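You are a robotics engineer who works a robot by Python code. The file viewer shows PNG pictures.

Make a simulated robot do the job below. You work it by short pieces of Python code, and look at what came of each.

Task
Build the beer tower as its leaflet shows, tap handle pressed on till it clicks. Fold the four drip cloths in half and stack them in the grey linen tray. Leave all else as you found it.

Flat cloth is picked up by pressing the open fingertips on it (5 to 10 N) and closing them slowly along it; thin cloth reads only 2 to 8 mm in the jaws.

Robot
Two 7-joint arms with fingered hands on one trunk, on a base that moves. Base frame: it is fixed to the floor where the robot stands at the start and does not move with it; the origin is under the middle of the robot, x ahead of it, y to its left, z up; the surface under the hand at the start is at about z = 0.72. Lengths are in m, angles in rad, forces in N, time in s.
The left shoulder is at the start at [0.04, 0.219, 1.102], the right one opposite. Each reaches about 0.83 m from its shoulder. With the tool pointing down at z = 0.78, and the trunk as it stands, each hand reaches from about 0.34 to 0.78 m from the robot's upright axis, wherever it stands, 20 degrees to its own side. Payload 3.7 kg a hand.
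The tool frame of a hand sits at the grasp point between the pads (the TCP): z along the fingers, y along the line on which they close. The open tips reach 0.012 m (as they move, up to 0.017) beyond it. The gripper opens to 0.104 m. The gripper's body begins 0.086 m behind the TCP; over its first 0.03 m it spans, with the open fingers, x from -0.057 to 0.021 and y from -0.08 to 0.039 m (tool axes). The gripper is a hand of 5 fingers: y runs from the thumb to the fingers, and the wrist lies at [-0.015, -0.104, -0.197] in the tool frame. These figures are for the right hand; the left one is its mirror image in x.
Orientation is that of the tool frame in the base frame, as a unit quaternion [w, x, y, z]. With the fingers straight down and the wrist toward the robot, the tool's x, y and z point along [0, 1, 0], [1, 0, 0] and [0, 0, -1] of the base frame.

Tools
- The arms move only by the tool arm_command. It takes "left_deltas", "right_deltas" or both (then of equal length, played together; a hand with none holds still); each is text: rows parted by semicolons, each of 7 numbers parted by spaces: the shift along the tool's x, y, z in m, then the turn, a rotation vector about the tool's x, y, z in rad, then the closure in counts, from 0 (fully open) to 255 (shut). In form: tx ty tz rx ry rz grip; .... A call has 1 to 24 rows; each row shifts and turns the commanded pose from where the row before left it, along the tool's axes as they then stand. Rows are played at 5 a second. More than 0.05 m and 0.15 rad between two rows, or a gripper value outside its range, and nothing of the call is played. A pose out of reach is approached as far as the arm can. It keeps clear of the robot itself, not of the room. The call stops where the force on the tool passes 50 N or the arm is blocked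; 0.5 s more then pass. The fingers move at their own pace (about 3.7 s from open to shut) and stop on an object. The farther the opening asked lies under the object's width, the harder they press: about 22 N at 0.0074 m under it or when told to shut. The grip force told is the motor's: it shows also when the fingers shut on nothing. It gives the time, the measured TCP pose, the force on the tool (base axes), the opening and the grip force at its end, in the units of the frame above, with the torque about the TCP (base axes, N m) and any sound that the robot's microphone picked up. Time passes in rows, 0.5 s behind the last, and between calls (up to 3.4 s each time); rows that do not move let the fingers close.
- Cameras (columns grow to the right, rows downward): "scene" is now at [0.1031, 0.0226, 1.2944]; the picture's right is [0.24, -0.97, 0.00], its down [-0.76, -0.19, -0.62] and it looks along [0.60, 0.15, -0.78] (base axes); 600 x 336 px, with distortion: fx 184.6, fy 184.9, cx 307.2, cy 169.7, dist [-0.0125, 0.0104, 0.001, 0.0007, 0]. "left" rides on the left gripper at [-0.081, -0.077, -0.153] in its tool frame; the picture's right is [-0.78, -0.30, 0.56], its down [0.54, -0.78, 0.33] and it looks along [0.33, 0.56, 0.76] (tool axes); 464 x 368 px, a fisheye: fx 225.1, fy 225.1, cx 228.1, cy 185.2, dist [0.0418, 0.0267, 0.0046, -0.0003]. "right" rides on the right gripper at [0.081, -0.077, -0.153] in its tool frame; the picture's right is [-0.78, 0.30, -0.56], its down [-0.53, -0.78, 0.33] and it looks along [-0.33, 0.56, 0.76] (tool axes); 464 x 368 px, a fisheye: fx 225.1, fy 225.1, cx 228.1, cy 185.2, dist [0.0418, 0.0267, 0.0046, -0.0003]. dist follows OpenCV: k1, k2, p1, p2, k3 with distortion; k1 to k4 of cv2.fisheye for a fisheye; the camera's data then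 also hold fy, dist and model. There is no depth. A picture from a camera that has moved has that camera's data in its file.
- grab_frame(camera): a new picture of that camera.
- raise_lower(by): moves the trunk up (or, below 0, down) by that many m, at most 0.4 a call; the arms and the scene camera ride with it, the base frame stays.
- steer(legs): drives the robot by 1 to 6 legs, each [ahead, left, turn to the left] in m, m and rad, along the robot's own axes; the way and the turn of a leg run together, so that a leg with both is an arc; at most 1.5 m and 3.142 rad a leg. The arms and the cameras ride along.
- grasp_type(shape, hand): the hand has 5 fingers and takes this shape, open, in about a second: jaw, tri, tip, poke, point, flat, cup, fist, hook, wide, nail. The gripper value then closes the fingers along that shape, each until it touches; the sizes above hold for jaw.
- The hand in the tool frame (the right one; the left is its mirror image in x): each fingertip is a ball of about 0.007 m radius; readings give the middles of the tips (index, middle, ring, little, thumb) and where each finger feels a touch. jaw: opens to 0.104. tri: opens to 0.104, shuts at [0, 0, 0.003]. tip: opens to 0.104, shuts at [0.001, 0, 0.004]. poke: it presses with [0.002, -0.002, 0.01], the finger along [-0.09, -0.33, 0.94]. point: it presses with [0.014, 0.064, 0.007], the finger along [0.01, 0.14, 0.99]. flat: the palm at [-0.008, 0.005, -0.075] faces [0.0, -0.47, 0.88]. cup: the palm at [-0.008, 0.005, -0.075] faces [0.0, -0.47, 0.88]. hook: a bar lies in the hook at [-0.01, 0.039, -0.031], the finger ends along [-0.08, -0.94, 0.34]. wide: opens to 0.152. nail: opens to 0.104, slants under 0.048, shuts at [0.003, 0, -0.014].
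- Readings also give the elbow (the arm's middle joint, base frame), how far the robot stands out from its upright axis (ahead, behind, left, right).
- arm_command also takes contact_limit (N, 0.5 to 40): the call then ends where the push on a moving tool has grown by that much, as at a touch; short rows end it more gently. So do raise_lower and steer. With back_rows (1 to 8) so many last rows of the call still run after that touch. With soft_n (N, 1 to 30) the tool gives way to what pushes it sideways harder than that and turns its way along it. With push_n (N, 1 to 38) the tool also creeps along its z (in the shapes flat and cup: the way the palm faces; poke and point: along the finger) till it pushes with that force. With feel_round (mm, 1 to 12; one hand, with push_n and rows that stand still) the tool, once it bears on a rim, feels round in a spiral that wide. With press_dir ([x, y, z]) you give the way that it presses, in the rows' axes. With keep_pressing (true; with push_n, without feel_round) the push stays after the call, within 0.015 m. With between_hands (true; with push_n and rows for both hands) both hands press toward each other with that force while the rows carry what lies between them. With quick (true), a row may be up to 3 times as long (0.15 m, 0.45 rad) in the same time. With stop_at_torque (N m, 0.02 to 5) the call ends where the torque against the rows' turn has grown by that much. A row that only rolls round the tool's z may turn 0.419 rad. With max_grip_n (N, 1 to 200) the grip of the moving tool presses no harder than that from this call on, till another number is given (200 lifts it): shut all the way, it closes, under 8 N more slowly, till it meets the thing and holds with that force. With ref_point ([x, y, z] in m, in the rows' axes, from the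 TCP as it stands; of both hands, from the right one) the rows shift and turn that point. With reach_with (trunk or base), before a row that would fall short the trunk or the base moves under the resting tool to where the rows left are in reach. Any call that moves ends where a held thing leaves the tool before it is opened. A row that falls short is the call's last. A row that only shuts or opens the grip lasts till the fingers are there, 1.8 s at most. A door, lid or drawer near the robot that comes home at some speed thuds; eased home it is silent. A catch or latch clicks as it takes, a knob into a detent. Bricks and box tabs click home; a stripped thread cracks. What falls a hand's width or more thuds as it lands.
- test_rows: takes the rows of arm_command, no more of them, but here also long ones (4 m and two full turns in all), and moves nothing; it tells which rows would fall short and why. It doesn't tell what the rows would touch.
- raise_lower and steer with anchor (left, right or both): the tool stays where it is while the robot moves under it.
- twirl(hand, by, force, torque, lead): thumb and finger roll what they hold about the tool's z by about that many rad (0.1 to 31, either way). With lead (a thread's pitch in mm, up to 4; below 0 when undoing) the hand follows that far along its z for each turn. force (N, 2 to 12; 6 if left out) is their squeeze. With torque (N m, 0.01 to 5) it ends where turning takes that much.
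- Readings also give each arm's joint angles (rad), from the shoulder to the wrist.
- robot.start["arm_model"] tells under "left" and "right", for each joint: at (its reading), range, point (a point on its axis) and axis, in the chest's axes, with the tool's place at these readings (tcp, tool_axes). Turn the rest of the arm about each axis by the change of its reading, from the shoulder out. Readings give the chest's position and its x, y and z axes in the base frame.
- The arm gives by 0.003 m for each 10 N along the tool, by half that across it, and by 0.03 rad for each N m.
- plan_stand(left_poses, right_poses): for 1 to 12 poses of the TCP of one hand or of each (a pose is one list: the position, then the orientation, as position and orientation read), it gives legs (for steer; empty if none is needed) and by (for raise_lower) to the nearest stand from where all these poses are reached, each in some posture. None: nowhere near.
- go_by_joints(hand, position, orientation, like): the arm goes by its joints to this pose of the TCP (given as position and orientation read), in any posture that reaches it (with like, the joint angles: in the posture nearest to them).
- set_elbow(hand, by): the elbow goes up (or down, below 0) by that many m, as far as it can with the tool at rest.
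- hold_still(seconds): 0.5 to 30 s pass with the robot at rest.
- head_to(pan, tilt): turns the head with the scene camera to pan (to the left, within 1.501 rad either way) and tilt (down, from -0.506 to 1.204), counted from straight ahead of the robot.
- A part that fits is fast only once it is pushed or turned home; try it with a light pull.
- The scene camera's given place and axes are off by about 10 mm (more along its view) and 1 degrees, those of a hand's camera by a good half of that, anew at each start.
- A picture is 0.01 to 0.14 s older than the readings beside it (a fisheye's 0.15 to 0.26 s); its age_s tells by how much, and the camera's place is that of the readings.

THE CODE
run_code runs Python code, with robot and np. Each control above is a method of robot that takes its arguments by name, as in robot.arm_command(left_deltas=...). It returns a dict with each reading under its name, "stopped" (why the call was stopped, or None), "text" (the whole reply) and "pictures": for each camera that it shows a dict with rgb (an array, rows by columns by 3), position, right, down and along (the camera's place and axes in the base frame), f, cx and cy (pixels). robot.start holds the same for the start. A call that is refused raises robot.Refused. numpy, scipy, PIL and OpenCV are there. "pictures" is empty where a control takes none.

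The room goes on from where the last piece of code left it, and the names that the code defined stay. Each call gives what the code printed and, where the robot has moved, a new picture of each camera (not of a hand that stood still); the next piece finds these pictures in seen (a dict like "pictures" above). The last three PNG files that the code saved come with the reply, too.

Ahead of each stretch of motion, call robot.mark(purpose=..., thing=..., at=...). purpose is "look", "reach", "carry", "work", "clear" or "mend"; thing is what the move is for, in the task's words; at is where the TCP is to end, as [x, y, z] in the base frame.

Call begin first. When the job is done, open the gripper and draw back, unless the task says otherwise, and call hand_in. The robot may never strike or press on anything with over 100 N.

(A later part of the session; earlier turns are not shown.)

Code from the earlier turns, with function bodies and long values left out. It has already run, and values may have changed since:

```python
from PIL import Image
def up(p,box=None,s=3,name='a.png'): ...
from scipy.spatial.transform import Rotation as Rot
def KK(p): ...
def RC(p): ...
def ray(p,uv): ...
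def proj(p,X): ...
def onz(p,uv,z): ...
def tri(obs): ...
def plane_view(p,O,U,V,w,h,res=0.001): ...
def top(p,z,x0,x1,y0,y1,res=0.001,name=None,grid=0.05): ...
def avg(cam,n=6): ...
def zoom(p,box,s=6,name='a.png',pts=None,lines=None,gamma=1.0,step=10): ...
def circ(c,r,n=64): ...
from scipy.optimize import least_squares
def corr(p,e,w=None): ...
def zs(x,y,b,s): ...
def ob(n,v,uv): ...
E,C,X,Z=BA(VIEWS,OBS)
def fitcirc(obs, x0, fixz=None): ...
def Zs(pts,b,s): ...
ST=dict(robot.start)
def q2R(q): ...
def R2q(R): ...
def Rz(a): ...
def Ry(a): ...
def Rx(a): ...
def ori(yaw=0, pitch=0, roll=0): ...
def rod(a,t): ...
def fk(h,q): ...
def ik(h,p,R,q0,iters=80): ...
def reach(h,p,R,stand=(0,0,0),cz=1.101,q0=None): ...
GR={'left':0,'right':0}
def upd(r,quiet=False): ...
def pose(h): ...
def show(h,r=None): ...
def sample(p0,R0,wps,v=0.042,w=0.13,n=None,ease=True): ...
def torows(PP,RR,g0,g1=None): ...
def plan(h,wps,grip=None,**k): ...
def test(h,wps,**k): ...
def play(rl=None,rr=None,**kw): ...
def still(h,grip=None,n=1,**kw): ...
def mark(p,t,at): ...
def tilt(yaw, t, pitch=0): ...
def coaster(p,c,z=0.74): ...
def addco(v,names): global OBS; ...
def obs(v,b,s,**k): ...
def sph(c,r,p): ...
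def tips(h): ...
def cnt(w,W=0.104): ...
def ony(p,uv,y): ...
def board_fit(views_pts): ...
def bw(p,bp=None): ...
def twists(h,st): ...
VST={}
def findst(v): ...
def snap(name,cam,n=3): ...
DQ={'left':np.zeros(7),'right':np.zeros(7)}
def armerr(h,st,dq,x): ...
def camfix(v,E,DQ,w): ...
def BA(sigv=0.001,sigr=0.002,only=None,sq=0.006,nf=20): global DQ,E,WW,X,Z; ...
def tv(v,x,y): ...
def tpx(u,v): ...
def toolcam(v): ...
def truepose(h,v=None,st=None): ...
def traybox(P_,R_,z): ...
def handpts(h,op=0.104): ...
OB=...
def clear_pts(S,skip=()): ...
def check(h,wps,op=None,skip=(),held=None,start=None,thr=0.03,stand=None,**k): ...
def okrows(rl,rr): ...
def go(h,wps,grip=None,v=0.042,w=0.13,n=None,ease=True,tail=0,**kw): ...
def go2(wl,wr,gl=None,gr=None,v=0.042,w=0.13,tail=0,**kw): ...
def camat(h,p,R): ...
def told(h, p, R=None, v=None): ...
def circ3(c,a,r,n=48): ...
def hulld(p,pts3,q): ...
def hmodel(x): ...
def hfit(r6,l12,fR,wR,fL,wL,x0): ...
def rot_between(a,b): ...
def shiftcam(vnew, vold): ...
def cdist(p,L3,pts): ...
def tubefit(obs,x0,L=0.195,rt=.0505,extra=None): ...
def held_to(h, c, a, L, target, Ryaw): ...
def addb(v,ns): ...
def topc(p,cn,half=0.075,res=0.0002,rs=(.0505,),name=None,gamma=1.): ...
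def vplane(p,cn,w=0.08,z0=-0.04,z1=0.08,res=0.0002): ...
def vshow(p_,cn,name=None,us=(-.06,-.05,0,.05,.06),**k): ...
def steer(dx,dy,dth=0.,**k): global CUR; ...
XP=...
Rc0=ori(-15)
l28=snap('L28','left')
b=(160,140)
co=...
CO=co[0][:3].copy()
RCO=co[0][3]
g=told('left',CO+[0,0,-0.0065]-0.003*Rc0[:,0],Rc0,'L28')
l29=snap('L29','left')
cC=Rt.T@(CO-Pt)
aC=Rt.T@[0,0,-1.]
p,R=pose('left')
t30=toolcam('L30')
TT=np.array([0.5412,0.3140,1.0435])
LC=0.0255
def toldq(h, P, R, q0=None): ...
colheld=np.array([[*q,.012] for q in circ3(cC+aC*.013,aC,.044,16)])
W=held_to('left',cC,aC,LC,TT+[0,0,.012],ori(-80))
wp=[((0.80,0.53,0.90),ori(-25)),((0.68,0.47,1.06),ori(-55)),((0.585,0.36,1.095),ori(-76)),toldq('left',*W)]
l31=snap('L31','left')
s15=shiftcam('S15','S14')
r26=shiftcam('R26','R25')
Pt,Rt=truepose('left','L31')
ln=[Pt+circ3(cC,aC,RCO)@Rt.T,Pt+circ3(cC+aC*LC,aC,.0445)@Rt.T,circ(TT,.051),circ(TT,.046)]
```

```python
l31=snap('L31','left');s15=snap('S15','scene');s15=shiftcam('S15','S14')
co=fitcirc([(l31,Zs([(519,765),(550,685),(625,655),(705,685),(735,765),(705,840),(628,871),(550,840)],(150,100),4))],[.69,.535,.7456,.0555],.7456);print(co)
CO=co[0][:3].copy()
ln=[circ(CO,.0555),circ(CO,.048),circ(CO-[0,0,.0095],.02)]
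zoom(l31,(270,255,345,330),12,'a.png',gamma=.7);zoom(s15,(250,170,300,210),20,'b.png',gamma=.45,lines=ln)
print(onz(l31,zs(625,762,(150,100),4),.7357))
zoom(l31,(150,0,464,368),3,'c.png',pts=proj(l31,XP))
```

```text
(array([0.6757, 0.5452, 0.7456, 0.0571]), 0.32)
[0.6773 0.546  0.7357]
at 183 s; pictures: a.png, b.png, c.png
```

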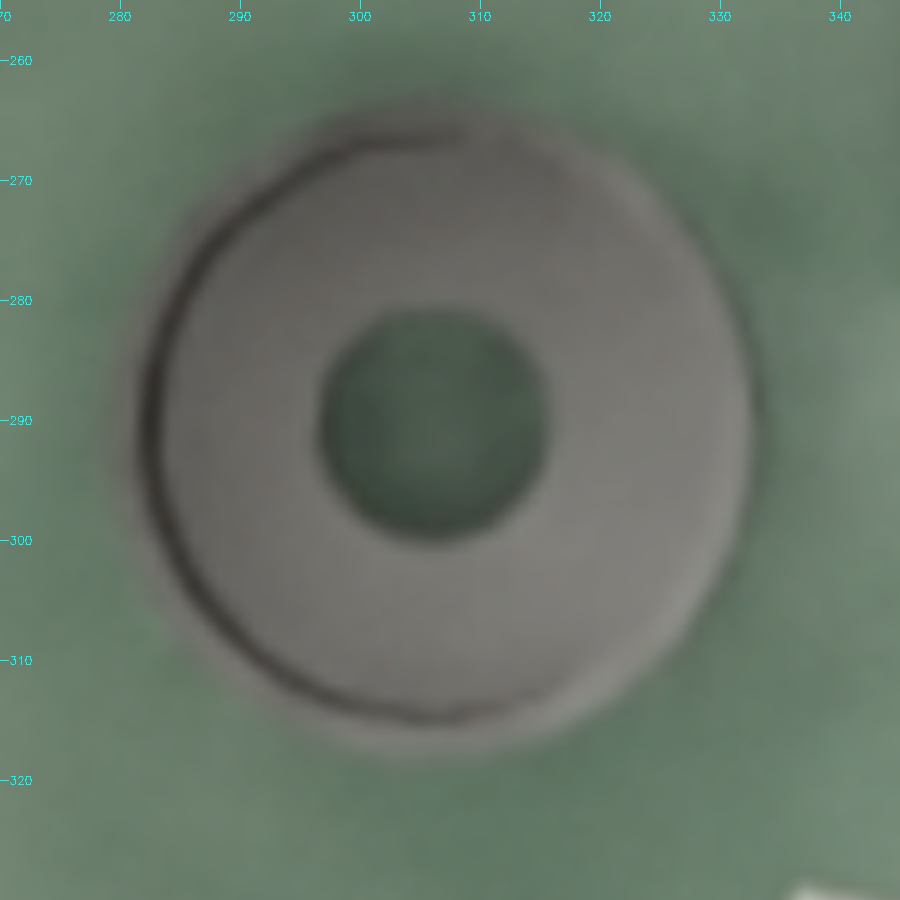

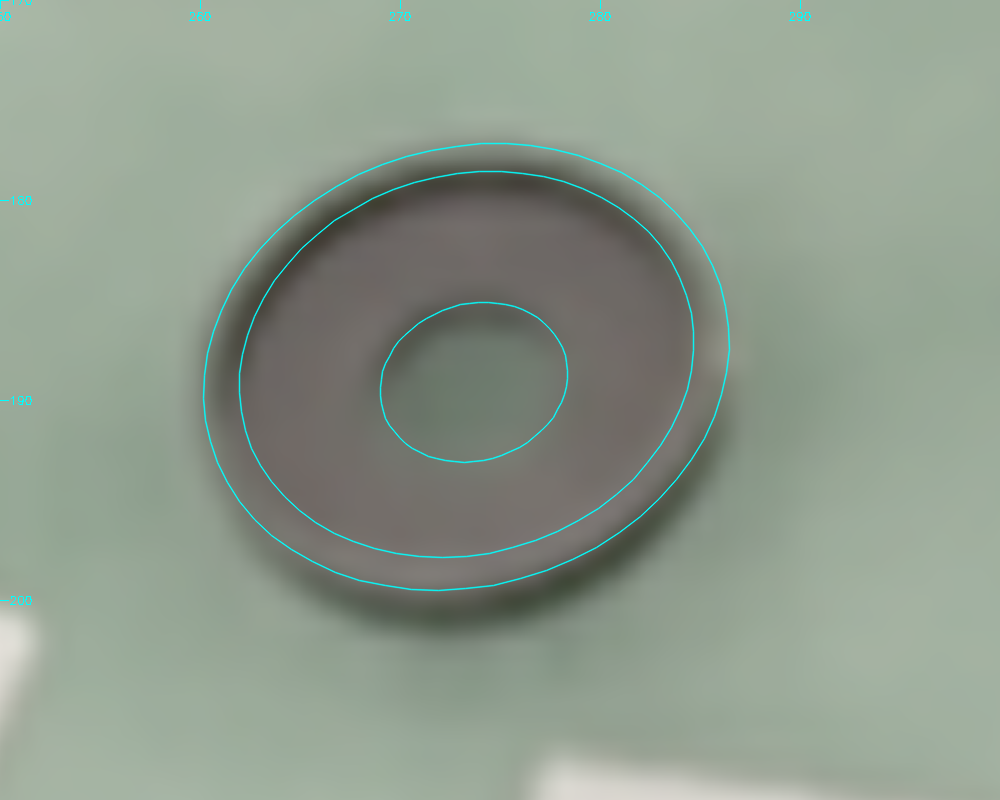

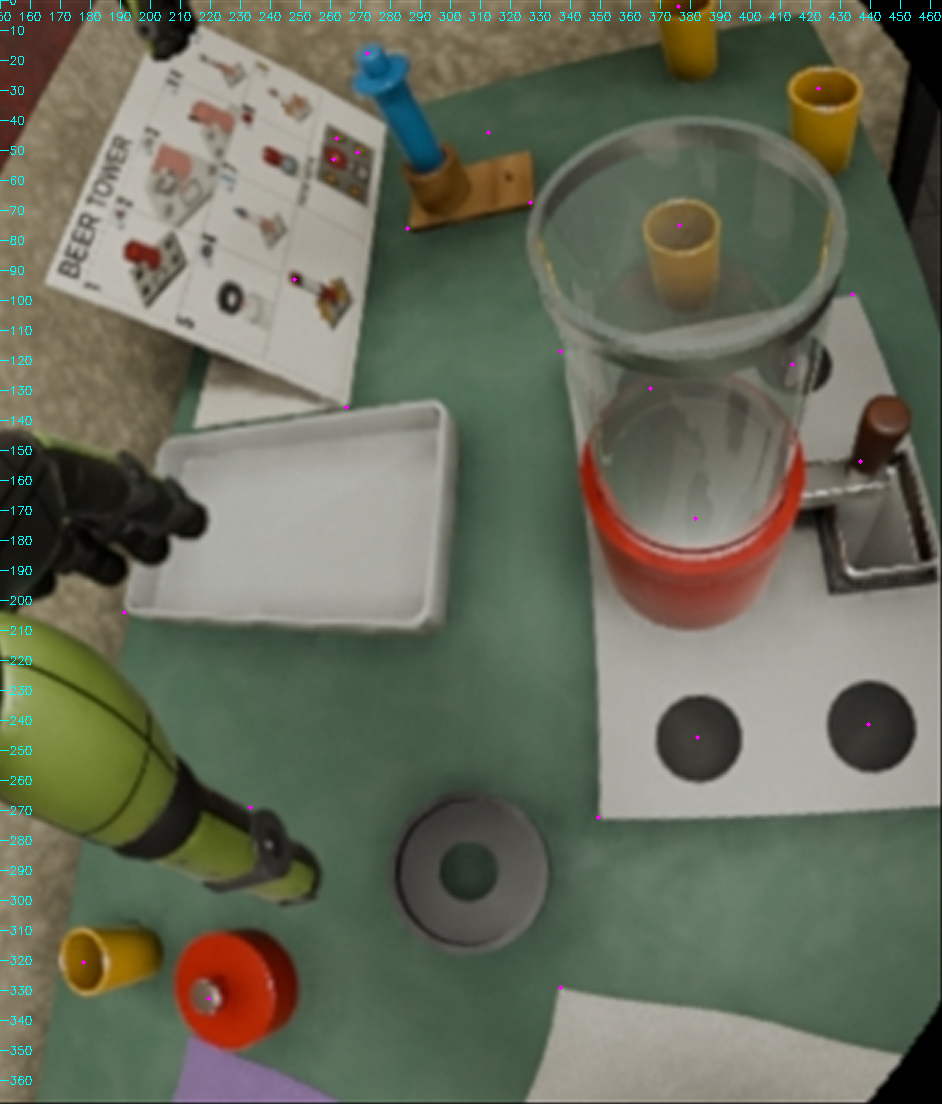

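```python
CO=np.array([.6765,.5455,.7456]);Rc0=ori(-25)
gp=CO+0.0375*Rc0[:,1]-0.0025*Rc0[:,0];gp[2]=0.735
mark('mend','black collar',gp)
wp=[((0.70,0.51,0.90),ori(-35)),toldq('left',gp+[0,0,.035],Rc0)]
check('left',wp,op=.06,thr=.05)
r=go('left',wp,grip=cnt(.058,.152),tail=1)
l32=snap('L32','left');print(ST['left_fingertips'])
zoom(l32,(170,170,350,368),5,'a.png',gamma=.55,lines=[circ(CO,.0555),circ(CO,.048),circ(CO-[0,0,.0095],.02)])
```

```text
left n 16 ik err 0.0 q [ 0.6   0.87 -0.99  1.65  0.8  -0.75  0.29] elbow [0.381 0.74  1.03 ] {'hand-table': (0.038, 16)}
left p [0.7098 0.5219 0.7713] F [0.4, -0.5, 1.2] T [0.12, 0.12, -0.02] open 0.0583 gf 0.0 elbow [0.3501, 0.6991, 0.9691] q [0.342, 0.672, -0.531, 1.649, 0.735, -0.967, 0.01] t 185.8
    left joints allow a turn about the tool's z of: [2.793, -3.491]
[[-0.0061, 0.0362, 0.0039], [0.011, 0.0366, 0.0037], [0.0269, 0.0374, 0.0001], [0.0424, 0.039, -0.0134], [-0.0003, -0.0369, 0.0031]]
at 186 s; pictures: scene, left, a.png
```

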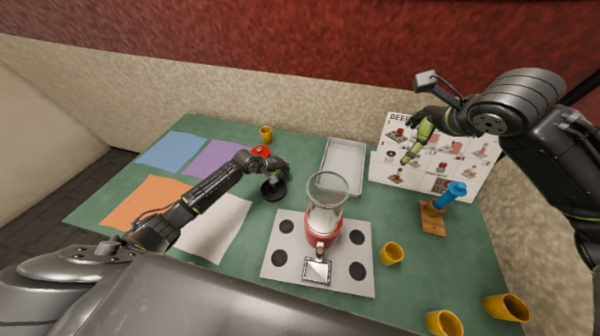

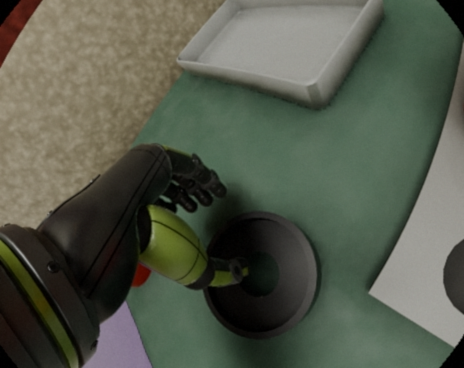

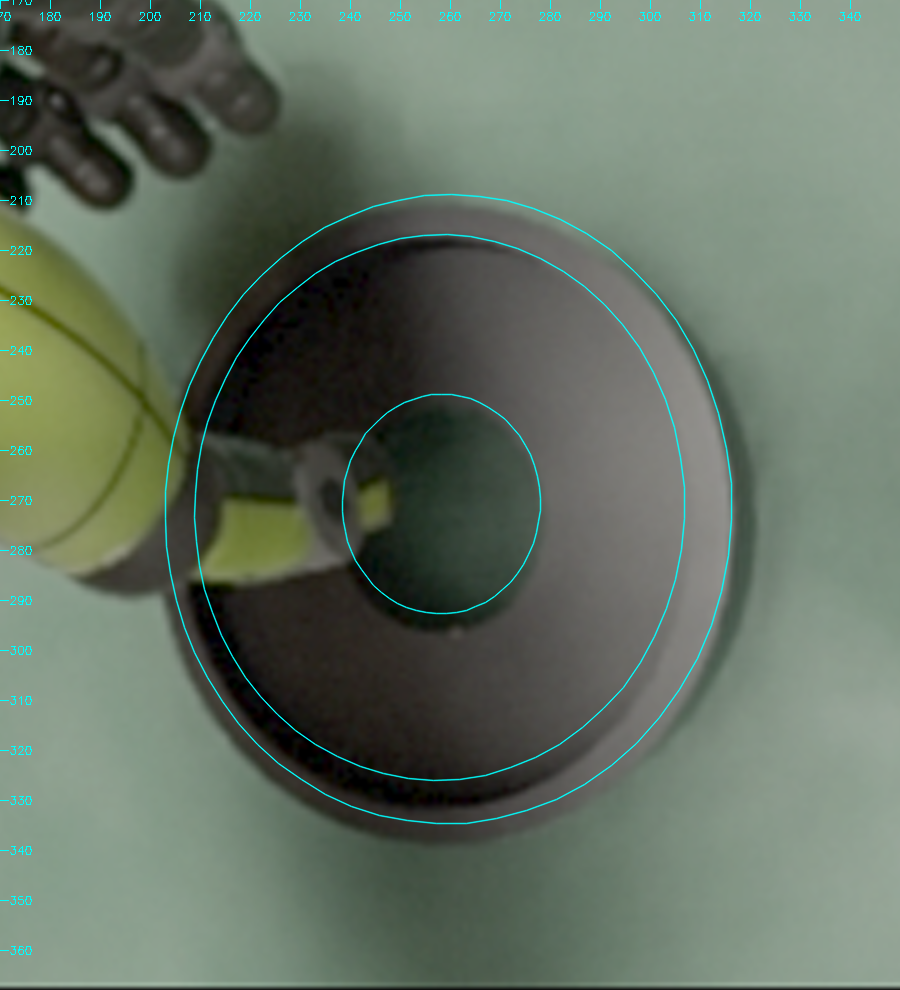

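```python
def fitcircr(obs,x0,r):
    f=lambda x:np.concatenate([cdist(p,circ(x,r,200),pts) for p,pts in obs])
    s=least_squares(f,x0,x_scale=.001);return s.x,round(float(np.sqrt(np.mean(s.fun**2))),2)
b=(170,170)
co=fitcircr([(l32,Zs([(185,400),(250,285),(340,222),(450,200),(570,232),(670,320),(728,450),(725,600),(660,740),(560,820),(450,846),(330,820),(220,735),(168,620)],b,5))],CO,.0555);print(co)
CO=co[0].copy();Pt,Rt=truepose('left','L32')
gp=CO+0.0375*Rc0[:,1]-0.0025*Rc0[:,0];gp[2]=CO[2]-0.0105
g=told('left',gp,Rc0,'L32');print(g[0])
r=go('left',[(g[0]+[0,0,.02],g[1]),g],v=0.008,contact_limit=4)
r=still('left',cnt(0.02,.152),2,max_grip_n=20)
print(ST['left_fingertips'])
l33=snap('L33','left');Pt,Rt=truepose('left','L33');cC=Rt.T@(CO-Pt);aC=Rt.T@[0,0,-1.];print(cC,aC)
zoom(l33,(150,170,330,368),5,'a.png',gamma=.55,lines=[circ(CO,RCO),circ(CO,.048)])
```

```text
(array([0.6737, 0.5465, 0.7501]), 0.43)
[0.7062 0.5231 0.7401]
left p [0.7058 0.5227 0.7404] F [0.1, -0.2, 0.0] T [0.04, 0.0, 0.01] open 0.0583 gf 0.0 elbow [0.344, 0.692, 0.961] q [0.311, 0.646, -0.545, 1.585, 0.712, -0.892, -0.01] t 187.5
    left joints allow a turn about the tool's z of: [2.094, -3.316]
left p [0.7057 0.5231 0.7405] F [0.4, 0.4, 0.2] T [0.02, 0.04, -0.04] open 0.025 gf 16.4 elbow [0.3438, 0.6932, 0.9611] q [0.311, 0.646, -0.545, 1.585, 0.712, -0.892, -0.012] t 189.0
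    left_mean force: [0.19, 0.07, 0.21]
    left_touch: [[-0.005, 0.0163, 0.0043], [0.0101, 0.015, 0.0038], [0.0254, 0.0123, 0.0004], -, [-0.0016, -0.0185, 0.0039]]
    right_mean force: [1.54, -0.11, -1.25]
    left joints allow a turn about the tool's z of: [2.094, -3.316]
[[-0.006, 0.02, 0.0042], [0.0108, 0.0201, 0.0042], [0.0278, 0.0159, 0.0004], [0.0432, 0.0174, -0.0121], [0.0003, -0.0236, 0.0029]]
[ 0.0027 -0.0369 -0.0101] [0.0007 0.0035 1.    ]
at 189 s; pictures: scene, left, a.png
```

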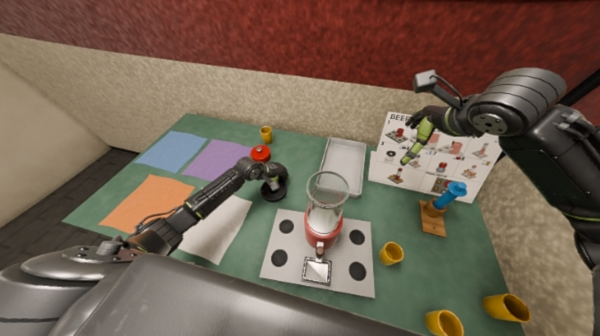

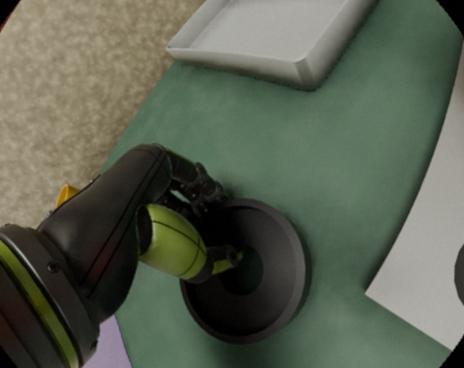

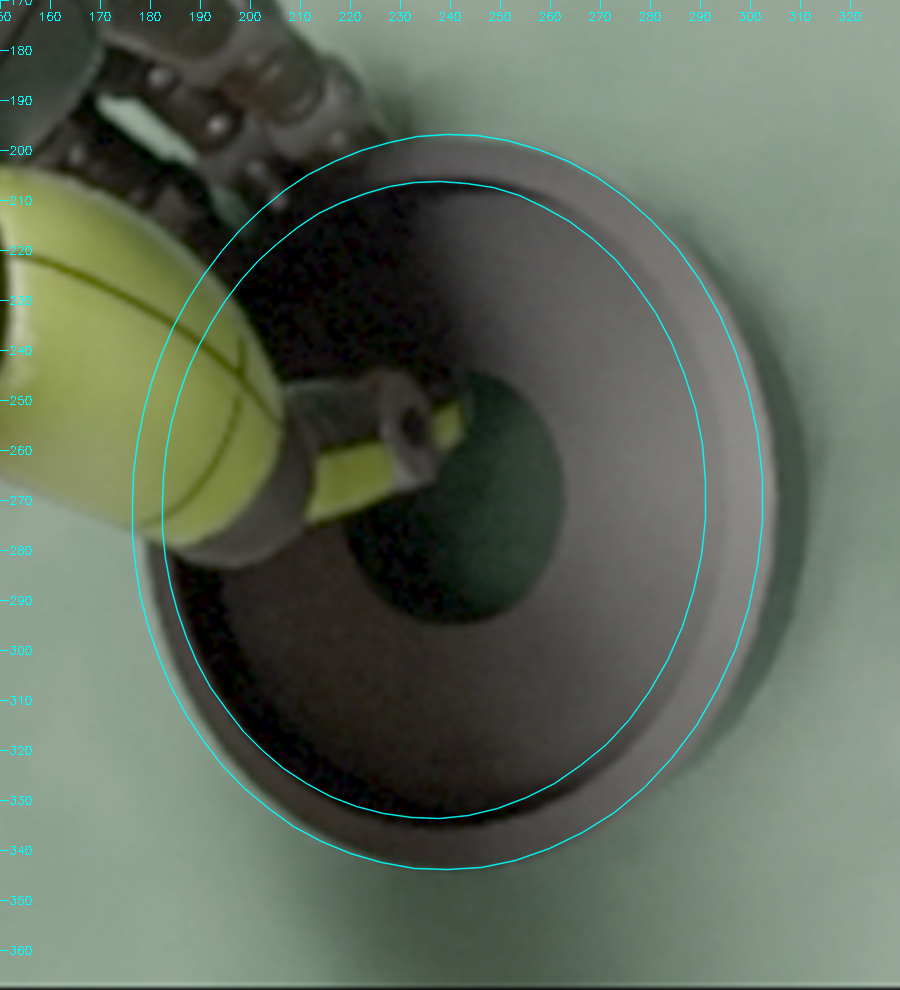

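```python
import inspect
print(ST.keys() if hasattr(ST,'keys') else ST)
print(pose('left'), pose('right'))
print(cC,aC,TT,GR)
```

```text
dict_keys(['stopped', 'text', 'time_s', 'left_position', 'left_orientation', 'left_force', 'left_torque', 'left_opening', 'left_gripper_force', 'left_shape', 'left_fingertips', 'left_joint angles', 'left_elbow', 'right_position', 'right_orientation', 'right_force', 'right_torque', 'right_opening', 'right_gripper_force', 'right_shape', 'right_fingertips', 'right_joint angles', 'right_elbow', 'trunk travel left (down, up)', 'robot x, y, heading', 'stands out', 'chest position', 'chest axes', 'head pan, tilt', 'pictures', 'arm_model', "left joints allow a turn about the tool's z of", 'left_mean force', 'right_mean force', 'left_touch', 'stopped in row 5 (left hand)', 'stopped in row 8 (left hand)', 'left hand out of reach, approached as far as the arm can', "right joints allow a turn about the tool's z of", 'right_touch', 'heard', 'stopped in row 10 (right hand)', 'stopped in row 5 (right hand)', 'stopped in row 4 (right hand)', 'stopped in row 7 (right hand)', 'stopped in row 6 (right hand)', 'stopped in row 11 (right hand)', 'stopped in row 14 (right hand)', 'stopped in row 12 (left hand)'])
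(array([0.7057, 0.5231, 0.7405]), array([[ 0.4292,  0.9032,  0.0038],
       [ 0.9032, -0.4292, -0.0023],
       [-0.0004,  0.0045, -1.    ]])) (array([0.6893, 0.1504, 1.0883]), array([[ 0.1661,  0.9851,  0.0446],
       [ 0.9515, -0.1719,  0.2551],
       [ 0.2589,  0.0001, -0.9659]]))
[ 0.0027 -0.0369 -0.0101] [0.0007 0.0035 1.    ] [0.5412 0.314  1.0435] {'left': 221, 'right': 37}
at 189 s; pictures: none, as the robot has not moved
```

```python
p,R=pose('left')
mark('carry','black collar',[0.7057,0.5231,0.80])
r=go('left',[(p+[0,0,0.07],None)],v=0.025,max_grip_n=20)
L=snap('L34','left');S=snap('S16','scene')
Pt,Rt=truepose('left','L34')
cc=Pt+Rt@cC
print(cc)
zoom(L,(0,0,464,368),2,'a.png',lines=[proj(L,circ3(cc,Rt@aC,.0555))] if False else None)
```

```text
STOPPED: stopped in row 5 (left hand): the held thing left the tool; the commanded pose is now the measured one
left p [0.7057 0.523  0.8021] F [0.1, -0.2, -0.4] T [0.0, -0.01, 0.0] open 0.0175 gf 0.0 elbow [0.351, 0.7079, 0.9769] q [0.354, 0.707, -0.506, 1.74, 0.744, -1.045, 0.063] t 190.2
    left joints allow a turn about the tool's z of: [2.967, -2.443]
    stopped in row 5 (left hand): the held thing left the tool; the commanded pose is now the measured one
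[0.6738 0.5461 0.8119]
at 190 s; pictures: scene, left, a.png
```

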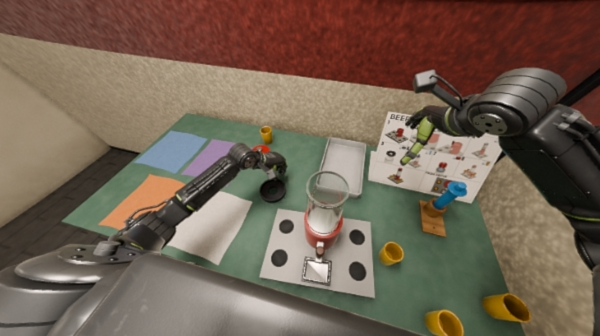

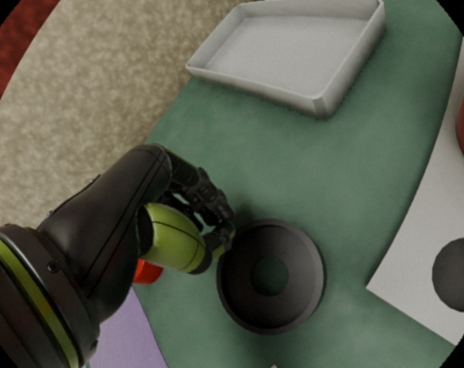

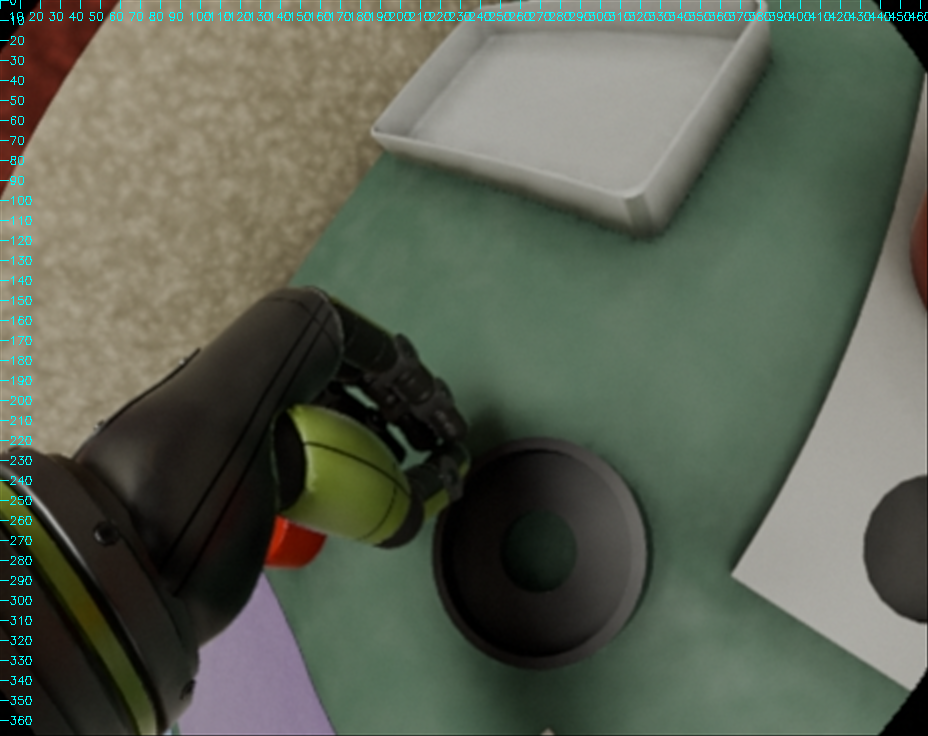

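```python
zoom(L,(200,200,345,350),7,'a.png',gamma=0.6)
zoom(C['L33'],(180,150,400,368),5,'b.png',gamma=0.6)
zoom(S,(240,150,310,220),12,'c.png',gamma=0.6)
print(VST['L33']['left_fingertips'],VST['L33']['left_touch'],ST['left_fingertips'])
print(VST['L33']['text'])
```

```text
[[-0.006, 0.02, 0.0042], [0.0108, 0.0201, 0.0042], [0.0278, 0.0159, 0.0004], [0.0432, 0.0174, -0.0121], [0.0003, -0.0236, 0.0029]] [[-0.005, 0.0163, 0.0043], [0.0101, 0.015, 0.0038], [0.0254, 0.0123, 0.0004], None, [-0.0016, -0.0185, 0.0039]] [[-0.0061, 0.0168, 0.004], [0.0112, 0.0172, 0.0034], [0.028, 0.0172, 0.0001], [0.0428, 0.0191, -0.0122], [-0.0001, -0.0172, 0.003]]
time_s: 0.0
left_position: [0.2634, 0.5105, 0.9442]
left_orientation: [0.0, 0.707, 0.707, -0.004]
left_force: [0.0, 0.0, 0.0]
left_torque: [0.0, 0.0, 0.0]
left_opening: 0.1035
left_gripper_force: 0.0
left_shape: jaw
left_fingertips: [[-0.0055, 0.0583, 0.0027], [0.0104, 0.0595, 0.004], [0.0281, 0.0605, 0.0002], [0.0428, 0.0572, -0.019], [0.0003, -0.0592, 0.0014]]
left_joint angles: [-0.67, 0.92, 1.325, 2.133, 1.421, -1.623, -0.072]
left_elbow: [-0.066, 0.4829, 0.9601]
right_position: [0.5509, -0.1569, 0.9929]
right_orientation: [-0.003, 0.707, 0.707, -0.001]
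right_force: [0.0, 0.0, 0.0]
right_torque: [0.0, 0.0, 0.0]
right_opening: 0.1037
right_gripper_force: 0.1
right_shape: jaw
right_fingertips: [[0.006, 0.0574, 0.003], [-0.0109, 0.0586, 0.0035], [-0.028, 0.0584, 0.0004], [-0.0426, 0.0568, -0.019], [0.0, -0.0577, 0.0019]]
right_joint angles: [1.021, 0.248, -0.386, 1.766, 0.403, -2.011, 0.469]
right_elbow: [0.3139, -0.2901, 0.956]
trunk travel left (down, up): [-0.339, 0.132]
robot x, y, heading: [-0.0017, -0.0007, 0.002]
stands out: [0.63, 0.38, 0.58, 0.36]
chest position: [0.0007, 0.0017, 1.1011]
chest axes: [[1.0, 0.0, -0.0006], [0.0, 1.0, -0.0016], [0.0006, 0.0016, 1.0]]
head pan, tilt: [0.246, 0.901]
at 190 s; pictures: a.png, b.png, c.png
```

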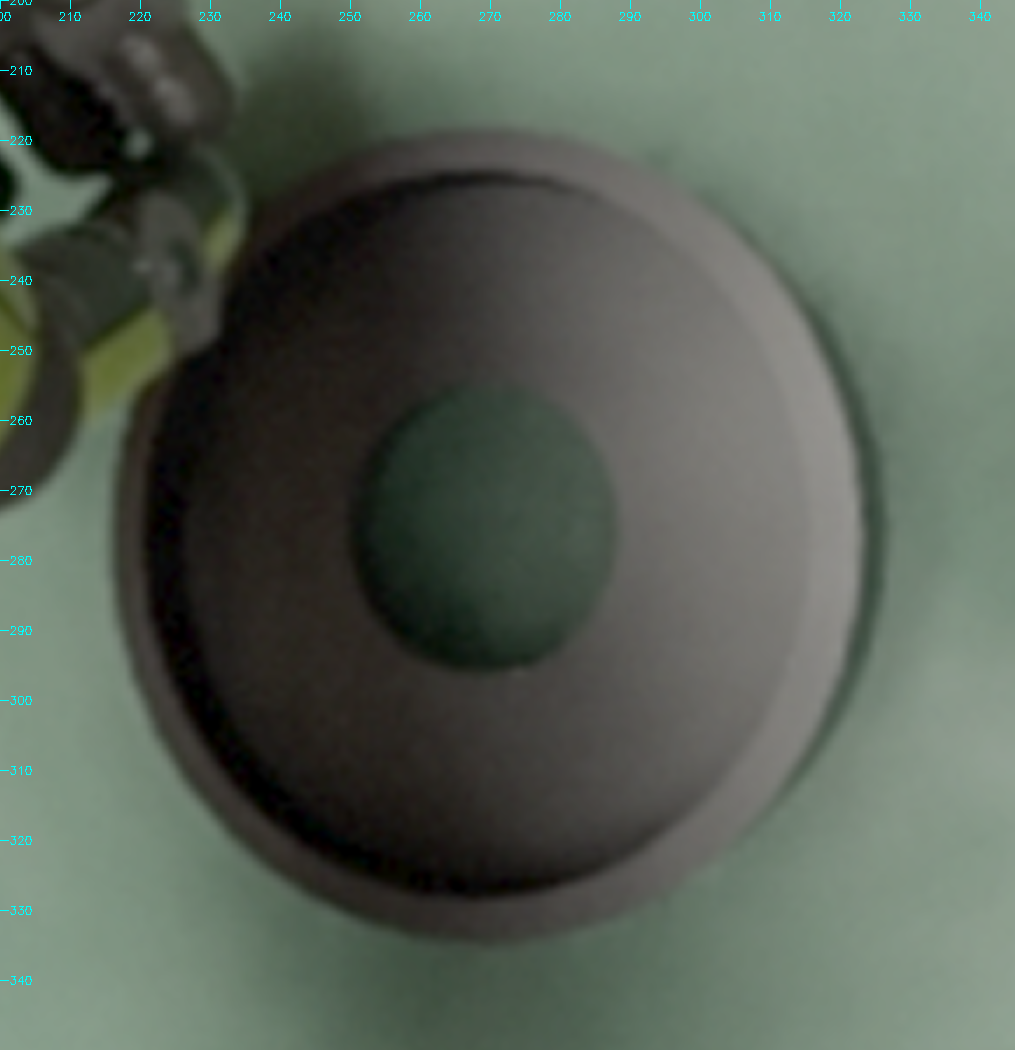

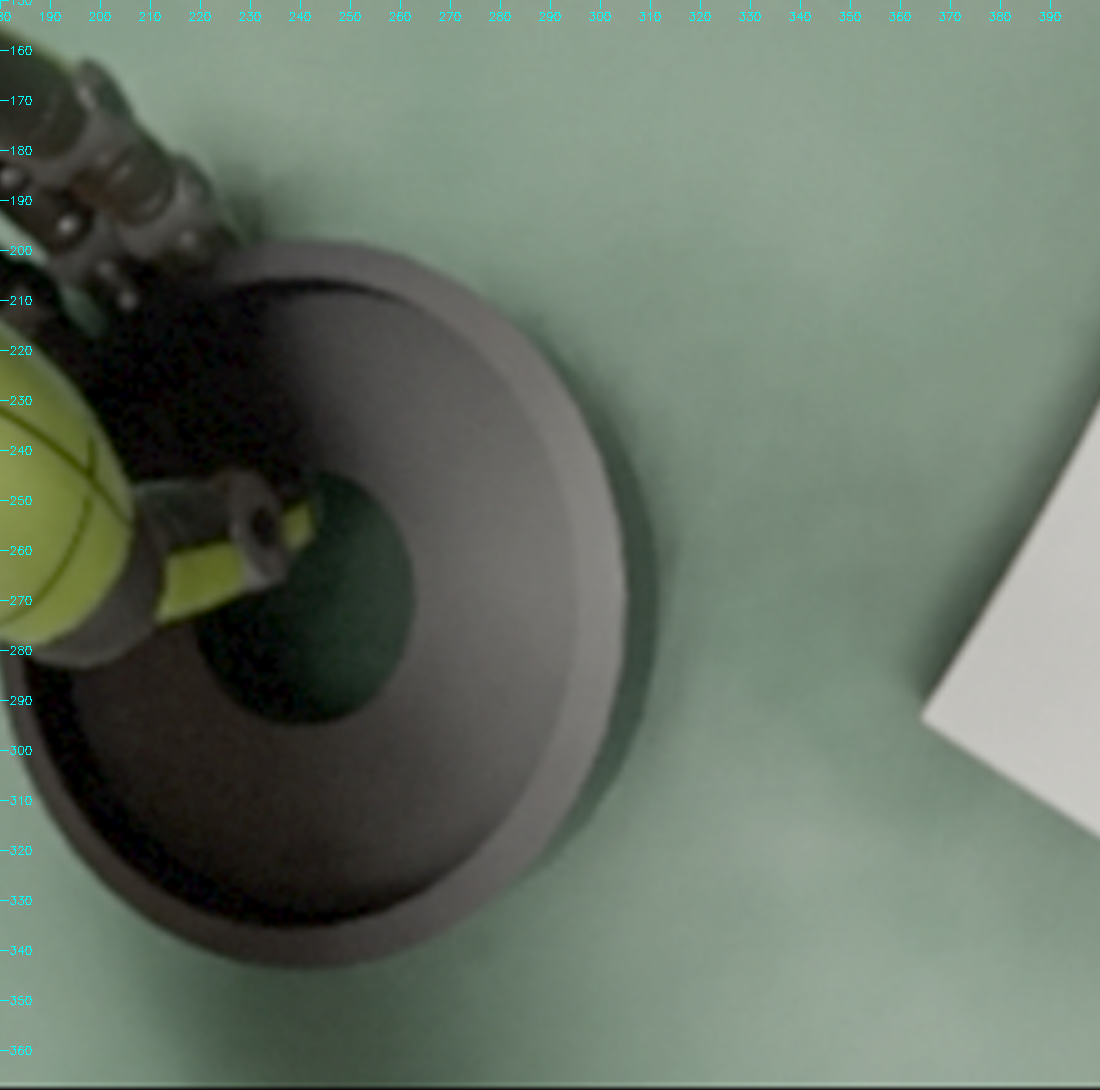

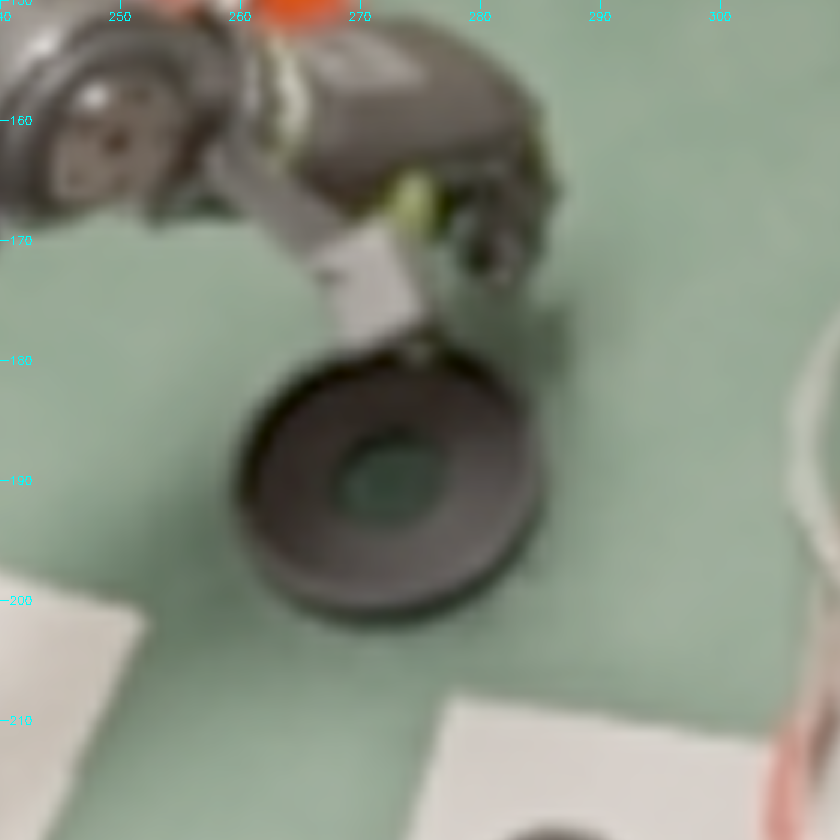

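```python
Rr=snap('R27','right')
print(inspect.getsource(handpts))
seenk=set()
for k,st in VST.items():
    for h in ['left','right']:
        t=st.get(h+'_touch')
        if t and st.get(h+'_gripper_force',0)>3 and str(t) not in seenk:
            seenk.add(str(t));print(k,h,st[h+'_shape'],st[h+'_opening'],st[h+'_gripper_force']);print('   tips',st[h+'_fingertips']);print('   touch',t)
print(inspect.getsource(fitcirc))
Image.fromarray(Rr['rgb']).resize((928,736),Image.BICUBIC).save('a.png')
P33,R33=truepose('left','L33')
tp=np.array(VST['L33']['left_fingertips'])
zoom(C['L33'],(150,150,290,300),7,'b.png',gamma=0.5,pts=proj(C['L33'],P33+tp@R33.T))
print(P33)
P34,R34=truepose('left','L34');tp=np.array(VST['L34']['left_fingertips'])
zoom(L,(130,150,270,300),7,'c.png',gamma=0.5,pts=proj(L,P34+tp@R34.T))
```

```text
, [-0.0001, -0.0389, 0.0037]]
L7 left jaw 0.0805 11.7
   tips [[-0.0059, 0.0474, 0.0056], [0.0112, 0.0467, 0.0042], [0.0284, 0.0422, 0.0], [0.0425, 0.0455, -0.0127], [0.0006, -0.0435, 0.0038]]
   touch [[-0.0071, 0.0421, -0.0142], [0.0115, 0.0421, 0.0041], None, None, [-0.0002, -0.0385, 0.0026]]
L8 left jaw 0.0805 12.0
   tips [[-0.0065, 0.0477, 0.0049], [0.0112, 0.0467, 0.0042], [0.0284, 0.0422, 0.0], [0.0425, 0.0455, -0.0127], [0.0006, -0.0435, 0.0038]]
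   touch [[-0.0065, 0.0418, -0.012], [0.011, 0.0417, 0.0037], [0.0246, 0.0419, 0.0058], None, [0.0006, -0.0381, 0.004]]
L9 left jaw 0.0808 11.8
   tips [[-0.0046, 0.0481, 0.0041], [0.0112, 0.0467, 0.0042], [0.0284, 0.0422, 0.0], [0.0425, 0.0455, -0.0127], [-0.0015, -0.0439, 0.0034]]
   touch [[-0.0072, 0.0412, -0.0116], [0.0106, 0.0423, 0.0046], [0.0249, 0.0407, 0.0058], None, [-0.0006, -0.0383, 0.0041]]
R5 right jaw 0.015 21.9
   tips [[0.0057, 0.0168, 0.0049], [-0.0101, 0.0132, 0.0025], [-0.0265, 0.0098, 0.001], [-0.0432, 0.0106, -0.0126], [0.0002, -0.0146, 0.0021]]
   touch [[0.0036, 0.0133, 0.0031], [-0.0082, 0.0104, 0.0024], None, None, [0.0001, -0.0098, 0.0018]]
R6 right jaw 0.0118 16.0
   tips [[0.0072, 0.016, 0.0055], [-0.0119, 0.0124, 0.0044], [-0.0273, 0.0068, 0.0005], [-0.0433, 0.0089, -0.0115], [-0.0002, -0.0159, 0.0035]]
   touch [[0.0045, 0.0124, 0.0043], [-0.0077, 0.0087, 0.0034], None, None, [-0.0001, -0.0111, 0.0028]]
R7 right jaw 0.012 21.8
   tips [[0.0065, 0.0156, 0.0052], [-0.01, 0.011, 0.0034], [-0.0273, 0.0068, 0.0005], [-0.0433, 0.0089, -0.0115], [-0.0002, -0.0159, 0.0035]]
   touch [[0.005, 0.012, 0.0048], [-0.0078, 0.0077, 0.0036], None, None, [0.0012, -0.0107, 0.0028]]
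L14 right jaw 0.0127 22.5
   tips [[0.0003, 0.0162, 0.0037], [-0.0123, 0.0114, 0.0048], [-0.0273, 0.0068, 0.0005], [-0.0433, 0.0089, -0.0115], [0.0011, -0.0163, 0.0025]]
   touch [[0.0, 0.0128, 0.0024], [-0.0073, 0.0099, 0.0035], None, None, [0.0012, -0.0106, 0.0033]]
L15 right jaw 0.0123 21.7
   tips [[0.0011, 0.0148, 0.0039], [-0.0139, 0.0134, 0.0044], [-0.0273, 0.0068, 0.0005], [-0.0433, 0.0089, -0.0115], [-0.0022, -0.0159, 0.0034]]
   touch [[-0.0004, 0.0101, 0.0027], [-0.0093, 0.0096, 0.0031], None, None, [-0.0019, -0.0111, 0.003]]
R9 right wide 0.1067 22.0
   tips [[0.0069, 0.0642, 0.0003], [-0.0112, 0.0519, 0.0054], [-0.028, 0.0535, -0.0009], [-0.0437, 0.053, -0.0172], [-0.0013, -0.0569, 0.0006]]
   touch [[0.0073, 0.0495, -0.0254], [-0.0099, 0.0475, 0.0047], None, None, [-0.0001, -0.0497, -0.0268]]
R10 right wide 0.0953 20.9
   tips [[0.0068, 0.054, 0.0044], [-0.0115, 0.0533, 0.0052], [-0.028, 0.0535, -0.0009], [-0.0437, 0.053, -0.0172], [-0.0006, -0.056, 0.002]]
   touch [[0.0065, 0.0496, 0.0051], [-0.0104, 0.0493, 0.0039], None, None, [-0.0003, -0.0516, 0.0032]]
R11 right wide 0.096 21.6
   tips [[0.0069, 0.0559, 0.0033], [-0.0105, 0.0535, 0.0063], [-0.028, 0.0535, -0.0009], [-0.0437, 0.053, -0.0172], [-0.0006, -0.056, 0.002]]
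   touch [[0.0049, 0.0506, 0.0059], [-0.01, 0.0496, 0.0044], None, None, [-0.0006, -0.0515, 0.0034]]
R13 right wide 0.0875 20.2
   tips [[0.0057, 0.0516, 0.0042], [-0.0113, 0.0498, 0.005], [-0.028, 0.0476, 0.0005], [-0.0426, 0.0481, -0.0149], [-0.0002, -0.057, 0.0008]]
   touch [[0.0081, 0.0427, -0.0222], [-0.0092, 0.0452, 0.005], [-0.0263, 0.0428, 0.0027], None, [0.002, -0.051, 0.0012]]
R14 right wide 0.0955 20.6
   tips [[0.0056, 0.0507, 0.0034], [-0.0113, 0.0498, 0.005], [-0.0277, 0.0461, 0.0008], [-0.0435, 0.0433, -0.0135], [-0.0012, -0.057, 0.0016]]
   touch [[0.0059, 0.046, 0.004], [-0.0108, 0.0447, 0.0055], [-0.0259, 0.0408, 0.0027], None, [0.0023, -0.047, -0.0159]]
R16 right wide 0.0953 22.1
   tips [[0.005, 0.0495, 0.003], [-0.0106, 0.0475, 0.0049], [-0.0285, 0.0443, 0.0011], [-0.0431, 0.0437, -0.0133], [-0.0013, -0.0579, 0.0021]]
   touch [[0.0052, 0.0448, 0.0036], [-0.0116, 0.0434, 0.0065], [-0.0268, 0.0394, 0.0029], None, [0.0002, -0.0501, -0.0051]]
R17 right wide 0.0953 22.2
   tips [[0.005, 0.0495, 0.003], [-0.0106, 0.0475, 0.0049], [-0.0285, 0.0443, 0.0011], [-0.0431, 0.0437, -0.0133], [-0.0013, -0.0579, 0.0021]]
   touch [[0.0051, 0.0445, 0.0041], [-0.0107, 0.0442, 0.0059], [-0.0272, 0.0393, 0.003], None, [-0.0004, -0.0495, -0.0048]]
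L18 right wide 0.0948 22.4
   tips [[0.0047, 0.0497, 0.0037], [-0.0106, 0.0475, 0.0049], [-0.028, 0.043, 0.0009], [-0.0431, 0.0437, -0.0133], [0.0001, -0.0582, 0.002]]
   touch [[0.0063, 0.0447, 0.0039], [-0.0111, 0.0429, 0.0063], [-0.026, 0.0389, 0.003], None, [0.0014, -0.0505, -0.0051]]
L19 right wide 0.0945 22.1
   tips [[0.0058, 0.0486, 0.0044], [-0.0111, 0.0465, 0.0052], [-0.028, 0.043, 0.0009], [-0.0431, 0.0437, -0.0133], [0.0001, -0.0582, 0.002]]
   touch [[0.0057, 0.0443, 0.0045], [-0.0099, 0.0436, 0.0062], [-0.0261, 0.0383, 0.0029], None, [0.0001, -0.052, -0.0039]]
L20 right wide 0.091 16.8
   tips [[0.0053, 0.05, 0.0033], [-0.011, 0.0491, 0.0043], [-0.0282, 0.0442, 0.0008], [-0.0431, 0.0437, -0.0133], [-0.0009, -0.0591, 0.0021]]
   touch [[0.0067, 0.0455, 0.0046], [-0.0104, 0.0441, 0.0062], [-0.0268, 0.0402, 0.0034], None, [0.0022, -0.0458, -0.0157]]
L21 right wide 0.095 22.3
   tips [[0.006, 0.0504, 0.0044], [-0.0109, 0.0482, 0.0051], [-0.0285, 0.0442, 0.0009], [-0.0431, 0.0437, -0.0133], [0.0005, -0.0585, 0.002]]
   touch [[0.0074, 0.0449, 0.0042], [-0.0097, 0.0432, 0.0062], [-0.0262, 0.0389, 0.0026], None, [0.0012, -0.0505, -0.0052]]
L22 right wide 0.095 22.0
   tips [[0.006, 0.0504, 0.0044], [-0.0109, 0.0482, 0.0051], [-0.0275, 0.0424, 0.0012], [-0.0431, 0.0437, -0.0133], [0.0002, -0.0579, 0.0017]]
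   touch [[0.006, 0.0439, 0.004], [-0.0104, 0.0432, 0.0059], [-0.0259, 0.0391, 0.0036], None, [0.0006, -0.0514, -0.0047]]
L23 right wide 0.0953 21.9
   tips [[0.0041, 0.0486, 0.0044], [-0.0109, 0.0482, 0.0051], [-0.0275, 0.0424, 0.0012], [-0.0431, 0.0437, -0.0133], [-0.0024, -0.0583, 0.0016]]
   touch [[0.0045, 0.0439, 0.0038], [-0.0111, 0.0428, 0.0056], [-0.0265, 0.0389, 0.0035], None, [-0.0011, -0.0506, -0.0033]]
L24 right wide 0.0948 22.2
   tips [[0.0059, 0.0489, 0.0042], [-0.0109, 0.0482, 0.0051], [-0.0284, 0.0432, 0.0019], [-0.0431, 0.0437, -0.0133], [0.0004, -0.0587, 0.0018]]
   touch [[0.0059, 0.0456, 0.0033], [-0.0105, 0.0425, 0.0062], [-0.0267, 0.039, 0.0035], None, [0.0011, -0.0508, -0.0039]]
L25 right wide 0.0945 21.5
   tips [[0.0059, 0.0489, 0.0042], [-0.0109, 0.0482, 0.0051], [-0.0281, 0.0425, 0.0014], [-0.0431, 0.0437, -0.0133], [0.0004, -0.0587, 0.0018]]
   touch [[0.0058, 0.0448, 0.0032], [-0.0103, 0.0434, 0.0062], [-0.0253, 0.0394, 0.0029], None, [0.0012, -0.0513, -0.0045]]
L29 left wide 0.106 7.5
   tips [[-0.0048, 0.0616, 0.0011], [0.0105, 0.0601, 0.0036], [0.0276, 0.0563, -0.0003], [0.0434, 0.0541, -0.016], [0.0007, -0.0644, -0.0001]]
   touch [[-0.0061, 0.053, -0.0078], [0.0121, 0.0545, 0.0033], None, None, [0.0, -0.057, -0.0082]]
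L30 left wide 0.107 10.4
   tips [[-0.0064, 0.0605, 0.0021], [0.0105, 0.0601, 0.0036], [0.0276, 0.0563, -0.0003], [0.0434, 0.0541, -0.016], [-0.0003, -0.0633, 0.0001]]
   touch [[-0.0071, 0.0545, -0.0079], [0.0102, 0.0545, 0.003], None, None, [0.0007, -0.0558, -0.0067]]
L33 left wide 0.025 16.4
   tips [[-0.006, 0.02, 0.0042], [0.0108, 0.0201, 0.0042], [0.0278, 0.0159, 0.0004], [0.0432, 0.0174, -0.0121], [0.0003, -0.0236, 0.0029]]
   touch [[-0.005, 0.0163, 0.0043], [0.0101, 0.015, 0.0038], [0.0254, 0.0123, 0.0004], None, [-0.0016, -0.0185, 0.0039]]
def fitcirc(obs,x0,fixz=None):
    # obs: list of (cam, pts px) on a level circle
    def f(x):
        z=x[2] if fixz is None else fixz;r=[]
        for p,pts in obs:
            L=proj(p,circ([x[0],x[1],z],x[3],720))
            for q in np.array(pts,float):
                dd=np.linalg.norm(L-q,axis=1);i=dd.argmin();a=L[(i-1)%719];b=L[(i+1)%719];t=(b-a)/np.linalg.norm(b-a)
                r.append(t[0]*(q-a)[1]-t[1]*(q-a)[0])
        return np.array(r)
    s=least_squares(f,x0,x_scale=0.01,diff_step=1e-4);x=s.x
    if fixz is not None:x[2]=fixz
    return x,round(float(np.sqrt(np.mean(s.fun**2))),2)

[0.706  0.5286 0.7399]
at 190 s; pictures: a.png, b.png, c.png
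```

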